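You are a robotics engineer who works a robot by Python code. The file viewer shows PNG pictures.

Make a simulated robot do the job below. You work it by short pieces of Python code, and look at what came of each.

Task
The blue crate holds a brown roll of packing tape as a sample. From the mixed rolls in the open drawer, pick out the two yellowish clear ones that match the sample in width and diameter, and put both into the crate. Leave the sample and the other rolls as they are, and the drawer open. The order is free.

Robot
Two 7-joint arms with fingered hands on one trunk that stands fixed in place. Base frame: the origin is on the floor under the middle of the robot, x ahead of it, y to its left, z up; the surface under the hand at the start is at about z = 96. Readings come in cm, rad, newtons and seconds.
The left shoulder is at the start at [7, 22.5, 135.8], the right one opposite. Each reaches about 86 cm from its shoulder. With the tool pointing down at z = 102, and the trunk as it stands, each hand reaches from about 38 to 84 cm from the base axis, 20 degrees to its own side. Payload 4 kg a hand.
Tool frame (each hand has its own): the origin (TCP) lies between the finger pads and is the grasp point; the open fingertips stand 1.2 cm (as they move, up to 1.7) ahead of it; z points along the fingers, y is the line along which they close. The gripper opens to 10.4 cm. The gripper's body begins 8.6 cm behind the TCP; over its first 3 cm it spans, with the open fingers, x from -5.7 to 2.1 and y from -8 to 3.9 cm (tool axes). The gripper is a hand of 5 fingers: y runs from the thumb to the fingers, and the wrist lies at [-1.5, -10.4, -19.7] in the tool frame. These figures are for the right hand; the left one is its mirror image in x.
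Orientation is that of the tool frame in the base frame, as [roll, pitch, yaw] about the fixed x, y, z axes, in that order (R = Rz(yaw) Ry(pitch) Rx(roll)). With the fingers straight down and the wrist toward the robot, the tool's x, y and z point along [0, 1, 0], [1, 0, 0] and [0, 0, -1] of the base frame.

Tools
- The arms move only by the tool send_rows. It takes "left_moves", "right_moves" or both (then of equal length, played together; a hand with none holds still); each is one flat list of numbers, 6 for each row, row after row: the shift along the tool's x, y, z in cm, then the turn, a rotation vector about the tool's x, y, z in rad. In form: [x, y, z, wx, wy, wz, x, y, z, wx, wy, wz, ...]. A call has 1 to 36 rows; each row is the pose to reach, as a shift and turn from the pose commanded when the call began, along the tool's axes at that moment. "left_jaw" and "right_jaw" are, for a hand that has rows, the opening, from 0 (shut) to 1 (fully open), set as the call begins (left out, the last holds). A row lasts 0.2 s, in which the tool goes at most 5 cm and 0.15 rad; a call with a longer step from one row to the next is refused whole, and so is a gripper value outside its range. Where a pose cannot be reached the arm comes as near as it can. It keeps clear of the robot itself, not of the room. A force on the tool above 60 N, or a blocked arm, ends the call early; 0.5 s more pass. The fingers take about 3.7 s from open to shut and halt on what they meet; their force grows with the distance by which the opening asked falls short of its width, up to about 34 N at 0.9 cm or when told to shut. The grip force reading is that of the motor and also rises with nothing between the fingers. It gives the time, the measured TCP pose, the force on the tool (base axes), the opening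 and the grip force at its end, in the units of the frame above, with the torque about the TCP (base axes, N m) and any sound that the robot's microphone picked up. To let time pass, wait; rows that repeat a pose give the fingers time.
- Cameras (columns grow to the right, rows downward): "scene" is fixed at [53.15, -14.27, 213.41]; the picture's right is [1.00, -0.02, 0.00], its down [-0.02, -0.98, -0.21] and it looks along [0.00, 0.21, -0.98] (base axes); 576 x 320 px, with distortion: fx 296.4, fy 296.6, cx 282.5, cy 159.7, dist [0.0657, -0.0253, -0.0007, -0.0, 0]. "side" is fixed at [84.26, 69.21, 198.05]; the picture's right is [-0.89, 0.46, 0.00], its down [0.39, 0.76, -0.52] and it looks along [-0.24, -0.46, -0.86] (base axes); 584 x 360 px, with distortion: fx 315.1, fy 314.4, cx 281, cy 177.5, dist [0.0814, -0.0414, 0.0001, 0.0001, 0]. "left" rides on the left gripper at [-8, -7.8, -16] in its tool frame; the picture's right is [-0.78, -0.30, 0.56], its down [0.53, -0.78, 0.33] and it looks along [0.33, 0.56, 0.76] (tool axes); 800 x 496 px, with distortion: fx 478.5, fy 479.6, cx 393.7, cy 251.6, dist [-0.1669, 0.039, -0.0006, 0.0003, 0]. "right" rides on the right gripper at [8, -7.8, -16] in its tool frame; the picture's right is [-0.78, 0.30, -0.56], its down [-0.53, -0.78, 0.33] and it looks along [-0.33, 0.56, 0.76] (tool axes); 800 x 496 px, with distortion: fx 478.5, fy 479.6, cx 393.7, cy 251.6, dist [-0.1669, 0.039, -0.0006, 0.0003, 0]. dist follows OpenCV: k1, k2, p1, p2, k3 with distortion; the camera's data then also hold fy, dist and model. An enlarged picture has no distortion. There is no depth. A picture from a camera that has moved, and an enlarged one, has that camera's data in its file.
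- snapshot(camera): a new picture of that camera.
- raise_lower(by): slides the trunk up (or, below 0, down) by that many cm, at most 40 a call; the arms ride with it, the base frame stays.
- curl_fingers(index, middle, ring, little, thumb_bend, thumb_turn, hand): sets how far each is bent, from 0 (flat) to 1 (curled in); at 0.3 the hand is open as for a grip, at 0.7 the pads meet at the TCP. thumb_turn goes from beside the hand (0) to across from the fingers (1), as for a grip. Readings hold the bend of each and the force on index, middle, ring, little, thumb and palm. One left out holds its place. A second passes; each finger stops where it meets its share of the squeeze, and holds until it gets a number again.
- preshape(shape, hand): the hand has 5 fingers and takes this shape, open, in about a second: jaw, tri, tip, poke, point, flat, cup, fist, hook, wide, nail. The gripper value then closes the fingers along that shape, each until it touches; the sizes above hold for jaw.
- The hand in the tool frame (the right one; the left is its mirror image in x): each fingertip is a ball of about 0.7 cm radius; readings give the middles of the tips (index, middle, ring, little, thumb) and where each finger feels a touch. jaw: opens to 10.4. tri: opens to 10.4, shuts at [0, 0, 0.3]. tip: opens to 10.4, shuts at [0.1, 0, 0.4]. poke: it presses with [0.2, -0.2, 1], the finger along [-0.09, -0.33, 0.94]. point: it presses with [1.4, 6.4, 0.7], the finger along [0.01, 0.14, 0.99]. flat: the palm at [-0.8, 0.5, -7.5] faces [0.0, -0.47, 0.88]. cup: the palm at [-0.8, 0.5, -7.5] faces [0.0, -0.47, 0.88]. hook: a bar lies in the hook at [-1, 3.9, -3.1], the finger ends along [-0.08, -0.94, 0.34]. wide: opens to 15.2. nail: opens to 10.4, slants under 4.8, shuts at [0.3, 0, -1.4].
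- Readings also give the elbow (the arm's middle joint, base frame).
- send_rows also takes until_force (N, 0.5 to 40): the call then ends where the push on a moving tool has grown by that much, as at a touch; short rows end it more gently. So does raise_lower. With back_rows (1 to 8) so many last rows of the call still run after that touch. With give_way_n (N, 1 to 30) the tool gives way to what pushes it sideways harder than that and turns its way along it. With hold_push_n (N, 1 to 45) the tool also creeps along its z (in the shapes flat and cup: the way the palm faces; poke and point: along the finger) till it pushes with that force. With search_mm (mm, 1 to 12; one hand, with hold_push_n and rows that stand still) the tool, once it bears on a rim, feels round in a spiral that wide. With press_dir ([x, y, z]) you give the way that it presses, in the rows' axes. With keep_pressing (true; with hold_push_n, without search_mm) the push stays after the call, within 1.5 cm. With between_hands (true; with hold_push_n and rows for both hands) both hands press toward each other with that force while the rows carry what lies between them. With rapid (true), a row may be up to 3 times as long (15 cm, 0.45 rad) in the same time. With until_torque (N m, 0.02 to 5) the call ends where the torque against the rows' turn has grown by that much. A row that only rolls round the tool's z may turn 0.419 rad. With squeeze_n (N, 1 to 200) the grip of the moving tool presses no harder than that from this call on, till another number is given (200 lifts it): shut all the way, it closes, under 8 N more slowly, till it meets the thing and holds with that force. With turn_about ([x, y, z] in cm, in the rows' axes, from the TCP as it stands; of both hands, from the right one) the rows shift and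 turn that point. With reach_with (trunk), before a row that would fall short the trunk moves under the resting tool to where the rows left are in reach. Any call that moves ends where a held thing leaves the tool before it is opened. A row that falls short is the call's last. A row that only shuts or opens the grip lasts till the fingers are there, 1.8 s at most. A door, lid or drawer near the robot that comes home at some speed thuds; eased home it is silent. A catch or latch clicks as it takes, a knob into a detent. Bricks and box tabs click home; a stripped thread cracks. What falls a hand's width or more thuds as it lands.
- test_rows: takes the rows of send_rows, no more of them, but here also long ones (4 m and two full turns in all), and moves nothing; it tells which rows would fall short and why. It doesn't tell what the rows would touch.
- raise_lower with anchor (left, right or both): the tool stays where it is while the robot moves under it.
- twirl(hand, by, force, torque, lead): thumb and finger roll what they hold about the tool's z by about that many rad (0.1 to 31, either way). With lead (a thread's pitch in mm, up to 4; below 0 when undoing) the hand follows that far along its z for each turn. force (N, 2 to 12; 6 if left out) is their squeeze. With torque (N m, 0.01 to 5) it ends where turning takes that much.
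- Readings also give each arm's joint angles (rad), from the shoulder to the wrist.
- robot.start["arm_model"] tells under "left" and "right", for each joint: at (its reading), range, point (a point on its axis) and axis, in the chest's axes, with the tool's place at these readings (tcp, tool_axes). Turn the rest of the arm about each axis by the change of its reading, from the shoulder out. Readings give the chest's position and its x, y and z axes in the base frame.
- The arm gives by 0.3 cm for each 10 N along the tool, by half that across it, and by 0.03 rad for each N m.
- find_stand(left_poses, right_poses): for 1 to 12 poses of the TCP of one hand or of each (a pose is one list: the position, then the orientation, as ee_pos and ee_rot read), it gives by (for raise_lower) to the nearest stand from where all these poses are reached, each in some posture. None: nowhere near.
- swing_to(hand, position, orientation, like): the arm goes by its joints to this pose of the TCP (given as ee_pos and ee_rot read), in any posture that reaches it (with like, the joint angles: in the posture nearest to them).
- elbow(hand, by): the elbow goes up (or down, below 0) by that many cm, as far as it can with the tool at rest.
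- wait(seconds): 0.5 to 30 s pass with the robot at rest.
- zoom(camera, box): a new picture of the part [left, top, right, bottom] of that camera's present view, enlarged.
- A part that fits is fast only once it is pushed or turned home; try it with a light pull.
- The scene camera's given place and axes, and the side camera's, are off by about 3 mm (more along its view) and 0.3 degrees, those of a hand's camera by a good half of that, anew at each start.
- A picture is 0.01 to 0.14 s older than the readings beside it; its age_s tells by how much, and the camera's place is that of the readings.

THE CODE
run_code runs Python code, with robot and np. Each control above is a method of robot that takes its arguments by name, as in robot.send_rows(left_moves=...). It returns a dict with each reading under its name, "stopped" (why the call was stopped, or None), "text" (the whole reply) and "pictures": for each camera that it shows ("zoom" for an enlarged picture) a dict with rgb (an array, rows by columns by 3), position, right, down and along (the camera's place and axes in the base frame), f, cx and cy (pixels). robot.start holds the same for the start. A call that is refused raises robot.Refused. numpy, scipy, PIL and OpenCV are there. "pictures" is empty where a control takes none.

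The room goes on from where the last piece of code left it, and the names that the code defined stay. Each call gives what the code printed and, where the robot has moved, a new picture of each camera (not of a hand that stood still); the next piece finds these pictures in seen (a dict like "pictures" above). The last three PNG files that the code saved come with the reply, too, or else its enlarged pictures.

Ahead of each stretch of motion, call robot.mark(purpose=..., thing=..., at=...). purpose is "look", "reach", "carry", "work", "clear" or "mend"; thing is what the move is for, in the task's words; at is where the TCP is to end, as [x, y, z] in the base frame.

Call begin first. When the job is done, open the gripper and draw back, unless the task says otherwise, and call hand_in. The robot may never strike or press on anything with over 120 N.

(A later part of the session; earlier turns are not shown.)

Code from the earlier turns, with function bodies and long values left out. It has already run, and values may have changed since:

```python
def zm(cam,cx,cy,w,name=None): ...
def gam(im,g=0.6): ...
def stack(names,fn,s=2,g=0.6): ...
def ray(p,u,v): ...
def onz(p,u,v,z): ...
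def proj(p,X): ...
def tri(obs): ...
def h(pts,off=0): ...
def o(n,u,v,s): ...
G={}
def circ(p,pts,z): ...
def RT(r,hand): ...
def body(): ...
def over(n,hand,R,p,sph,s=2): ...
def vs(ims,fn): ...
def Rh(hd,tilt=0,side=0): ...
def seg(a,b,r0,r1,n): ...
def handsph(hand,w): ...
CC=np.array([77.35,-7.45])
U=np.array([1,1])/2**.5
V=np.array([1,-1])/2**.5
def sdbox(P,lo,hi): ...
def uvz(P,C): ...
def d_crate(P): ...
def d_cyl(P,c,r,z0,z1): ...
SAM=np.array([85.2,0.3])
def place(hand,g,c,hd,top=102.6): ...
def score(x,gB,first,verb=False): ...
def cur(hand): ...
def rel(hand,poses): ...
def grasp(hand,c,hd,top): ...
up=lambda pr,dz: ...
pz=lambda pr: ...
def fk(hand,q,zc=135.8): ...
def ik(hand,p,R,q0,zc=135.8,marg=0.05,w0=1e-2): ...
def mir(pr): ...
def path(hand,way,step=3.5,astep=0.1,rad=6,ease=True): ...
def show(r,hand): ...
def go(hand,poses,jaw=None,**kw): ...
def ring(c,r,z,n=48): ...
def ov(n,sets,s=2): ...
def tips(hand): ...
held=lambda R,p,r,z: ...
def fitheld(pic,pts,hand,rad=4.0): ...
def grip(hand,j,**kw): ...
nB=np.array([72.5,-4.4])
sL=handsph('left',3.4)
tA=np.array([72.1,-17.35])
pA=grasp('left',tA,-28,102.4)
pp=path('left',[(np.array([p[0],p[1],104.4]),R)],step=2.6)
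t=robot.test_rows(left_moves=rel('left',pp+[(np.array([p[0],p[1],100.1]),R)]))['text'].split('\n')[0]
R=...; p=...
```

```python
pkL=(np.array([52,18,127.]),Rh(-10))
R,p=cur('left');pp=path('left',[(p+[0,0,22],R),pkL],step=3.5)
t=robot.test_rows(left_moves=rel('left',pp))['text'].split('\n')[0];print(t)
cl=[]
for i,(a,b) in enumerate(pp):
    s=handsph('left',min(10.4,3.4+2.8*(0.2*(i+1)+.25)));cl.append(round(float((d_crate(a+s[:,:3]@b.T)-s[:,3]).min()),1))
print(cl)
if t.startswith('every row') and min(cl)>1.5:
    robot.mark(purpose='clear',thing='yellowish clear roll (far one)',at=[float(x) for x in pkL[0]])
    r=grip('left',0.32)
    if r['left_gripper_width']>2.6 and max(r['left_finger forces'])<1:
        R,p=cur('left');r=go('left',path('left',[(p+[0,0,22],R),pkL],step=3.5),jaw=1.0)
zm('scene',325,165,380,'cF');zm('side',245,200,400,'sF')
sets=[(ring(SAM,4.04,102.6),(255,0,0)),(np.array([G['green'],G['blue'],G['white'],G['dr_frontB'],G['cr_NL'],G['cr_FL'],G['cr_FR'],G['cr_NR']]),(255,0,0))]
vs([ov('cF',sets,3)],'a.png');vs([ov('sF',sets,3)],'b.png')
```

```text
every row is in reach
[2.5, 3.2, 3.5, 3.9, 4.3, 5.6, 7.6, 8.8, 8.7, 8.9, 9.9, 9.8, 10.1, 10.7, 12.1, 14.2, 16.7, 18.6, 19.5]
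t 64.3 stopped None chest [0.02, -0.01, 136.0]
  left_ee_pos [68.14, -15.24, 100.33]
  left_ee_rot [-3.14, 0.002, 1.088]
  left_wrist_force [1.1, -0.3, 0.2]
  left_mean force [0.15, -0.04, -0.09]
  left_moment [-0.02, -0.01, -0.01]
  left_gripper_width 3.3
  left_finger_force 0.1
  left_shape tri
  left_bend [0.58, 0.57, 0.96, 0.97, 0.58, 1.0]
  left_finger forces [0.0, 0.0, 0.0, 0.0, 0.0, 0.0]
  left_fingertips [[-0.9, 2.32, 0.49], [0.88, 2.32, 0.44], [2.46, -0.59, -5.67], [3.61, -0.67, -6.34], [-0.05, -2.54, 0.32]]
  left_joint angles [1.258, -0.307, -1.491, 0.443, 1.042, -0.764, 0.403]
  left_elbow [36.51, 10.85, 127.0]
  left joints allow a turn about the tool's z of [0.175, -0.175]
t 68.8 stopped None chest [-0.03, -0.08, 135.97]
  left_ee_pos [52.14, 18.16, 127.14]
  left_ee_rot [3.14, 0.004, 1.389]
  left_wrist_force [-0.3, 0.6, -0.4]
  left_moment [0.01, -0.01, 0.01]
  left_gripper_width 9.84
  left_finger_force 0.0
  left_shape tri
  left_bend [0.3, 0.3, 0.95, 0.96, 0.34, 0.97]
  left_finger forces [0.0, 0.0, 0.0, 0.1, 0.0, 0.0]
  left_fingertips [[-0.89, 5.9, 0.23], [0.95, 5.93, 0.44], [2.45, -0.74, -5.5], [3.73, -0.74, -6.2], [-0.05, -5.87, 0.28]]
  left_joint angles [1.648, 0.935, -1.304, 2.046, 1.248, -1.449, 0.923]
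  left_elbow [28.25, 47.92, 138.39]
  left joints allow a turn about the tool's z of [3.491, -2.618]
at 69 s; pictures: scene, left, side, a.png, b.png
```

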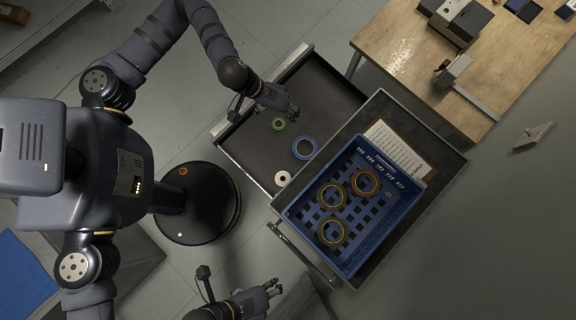

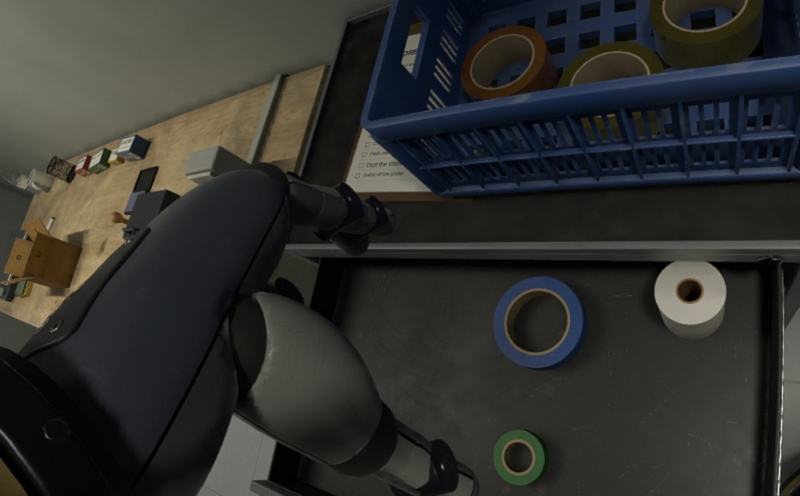

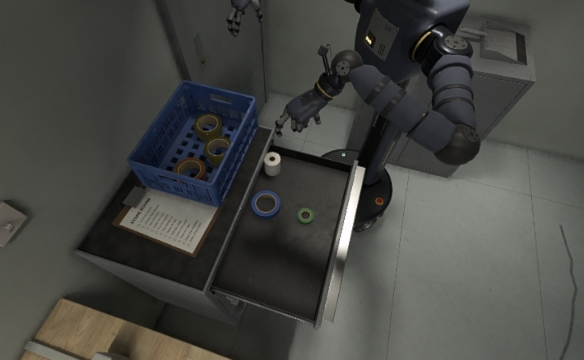

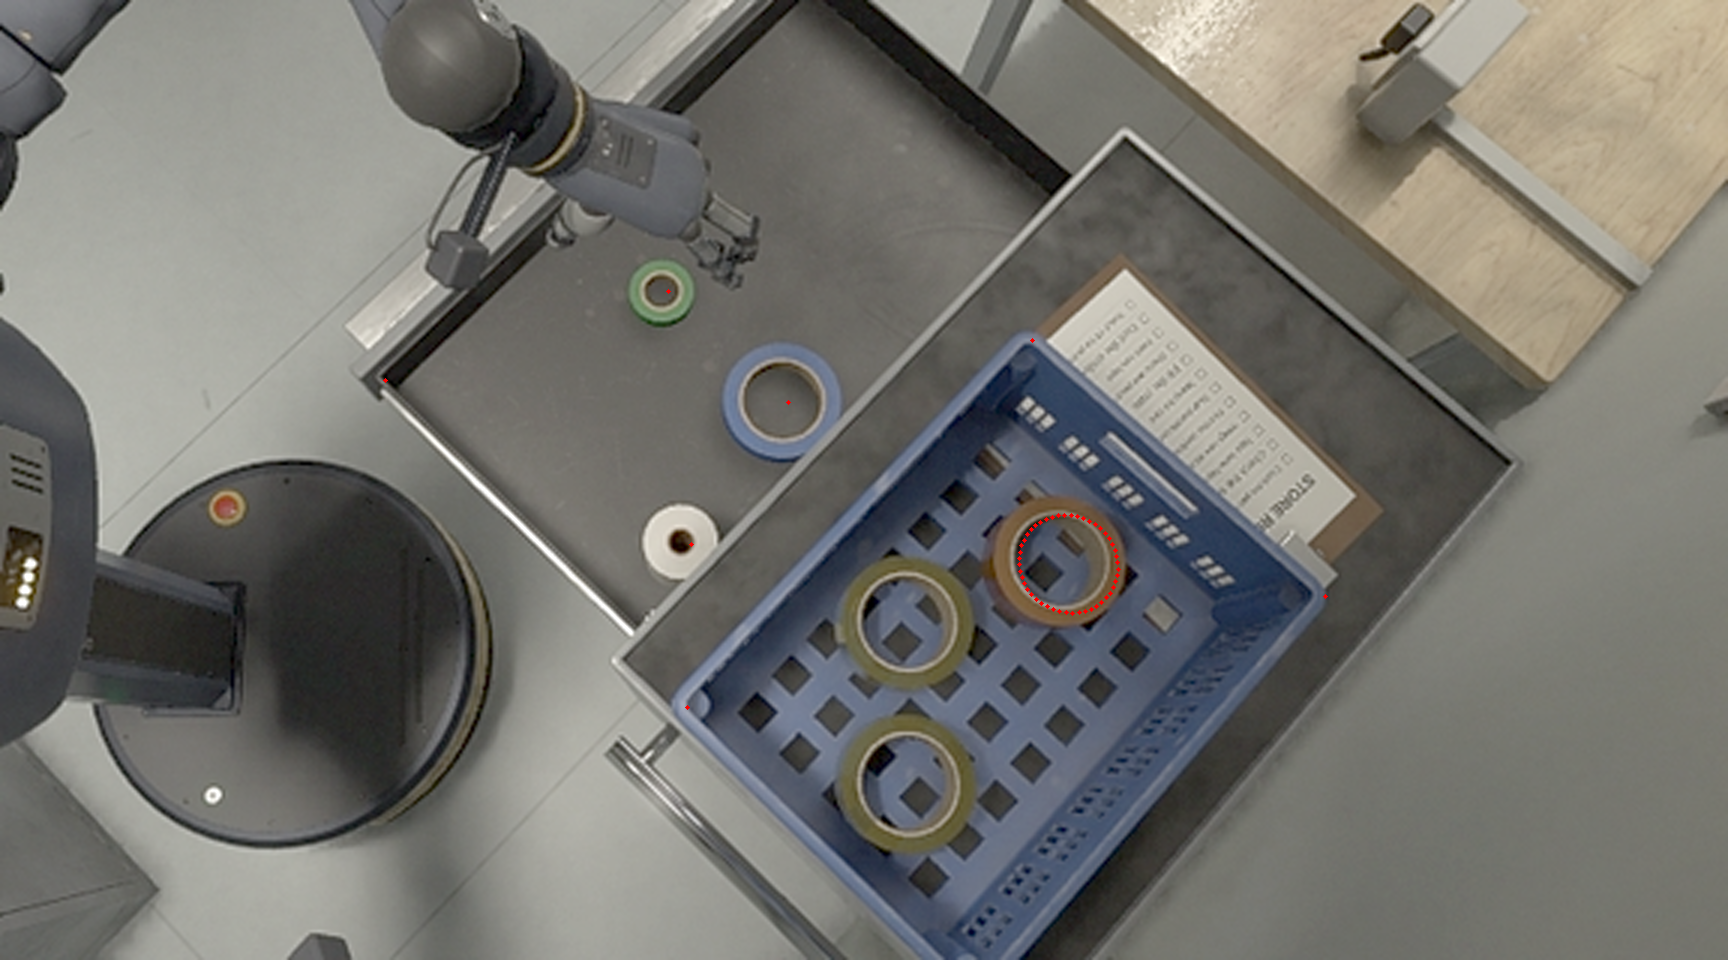

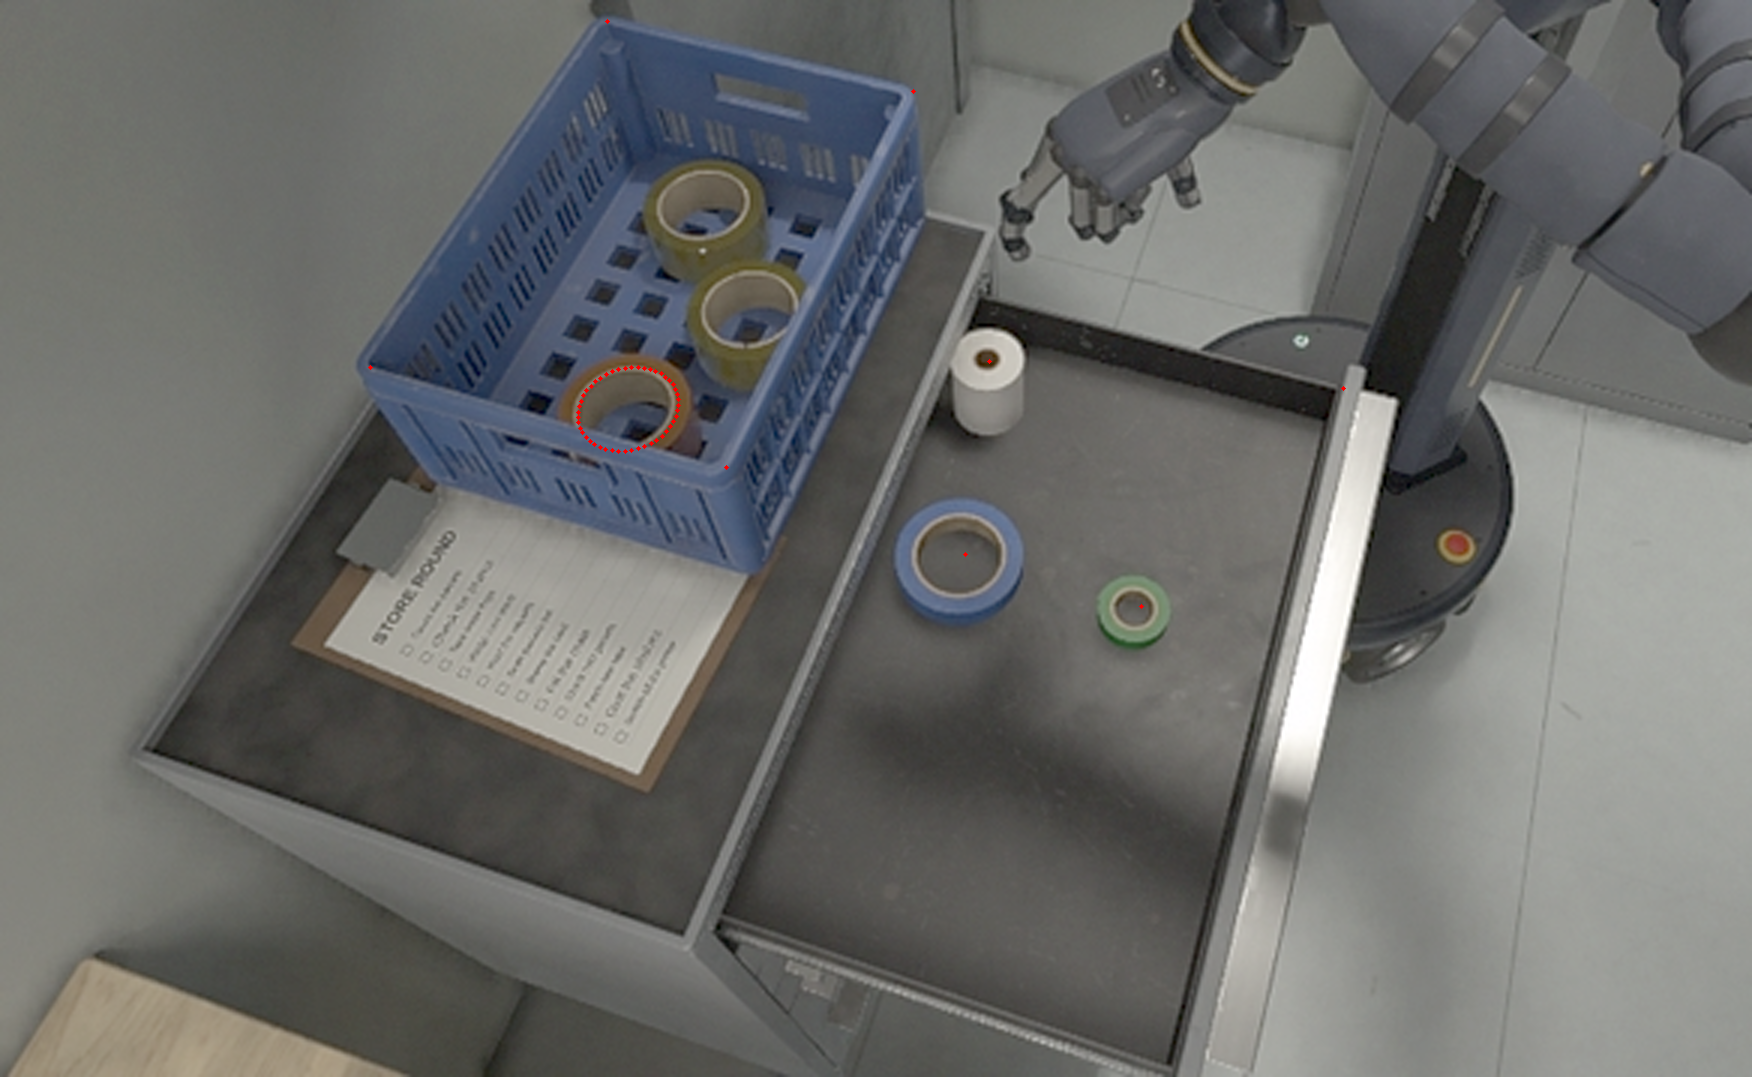

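Request:
hand_in()

```text
Handed in.
```

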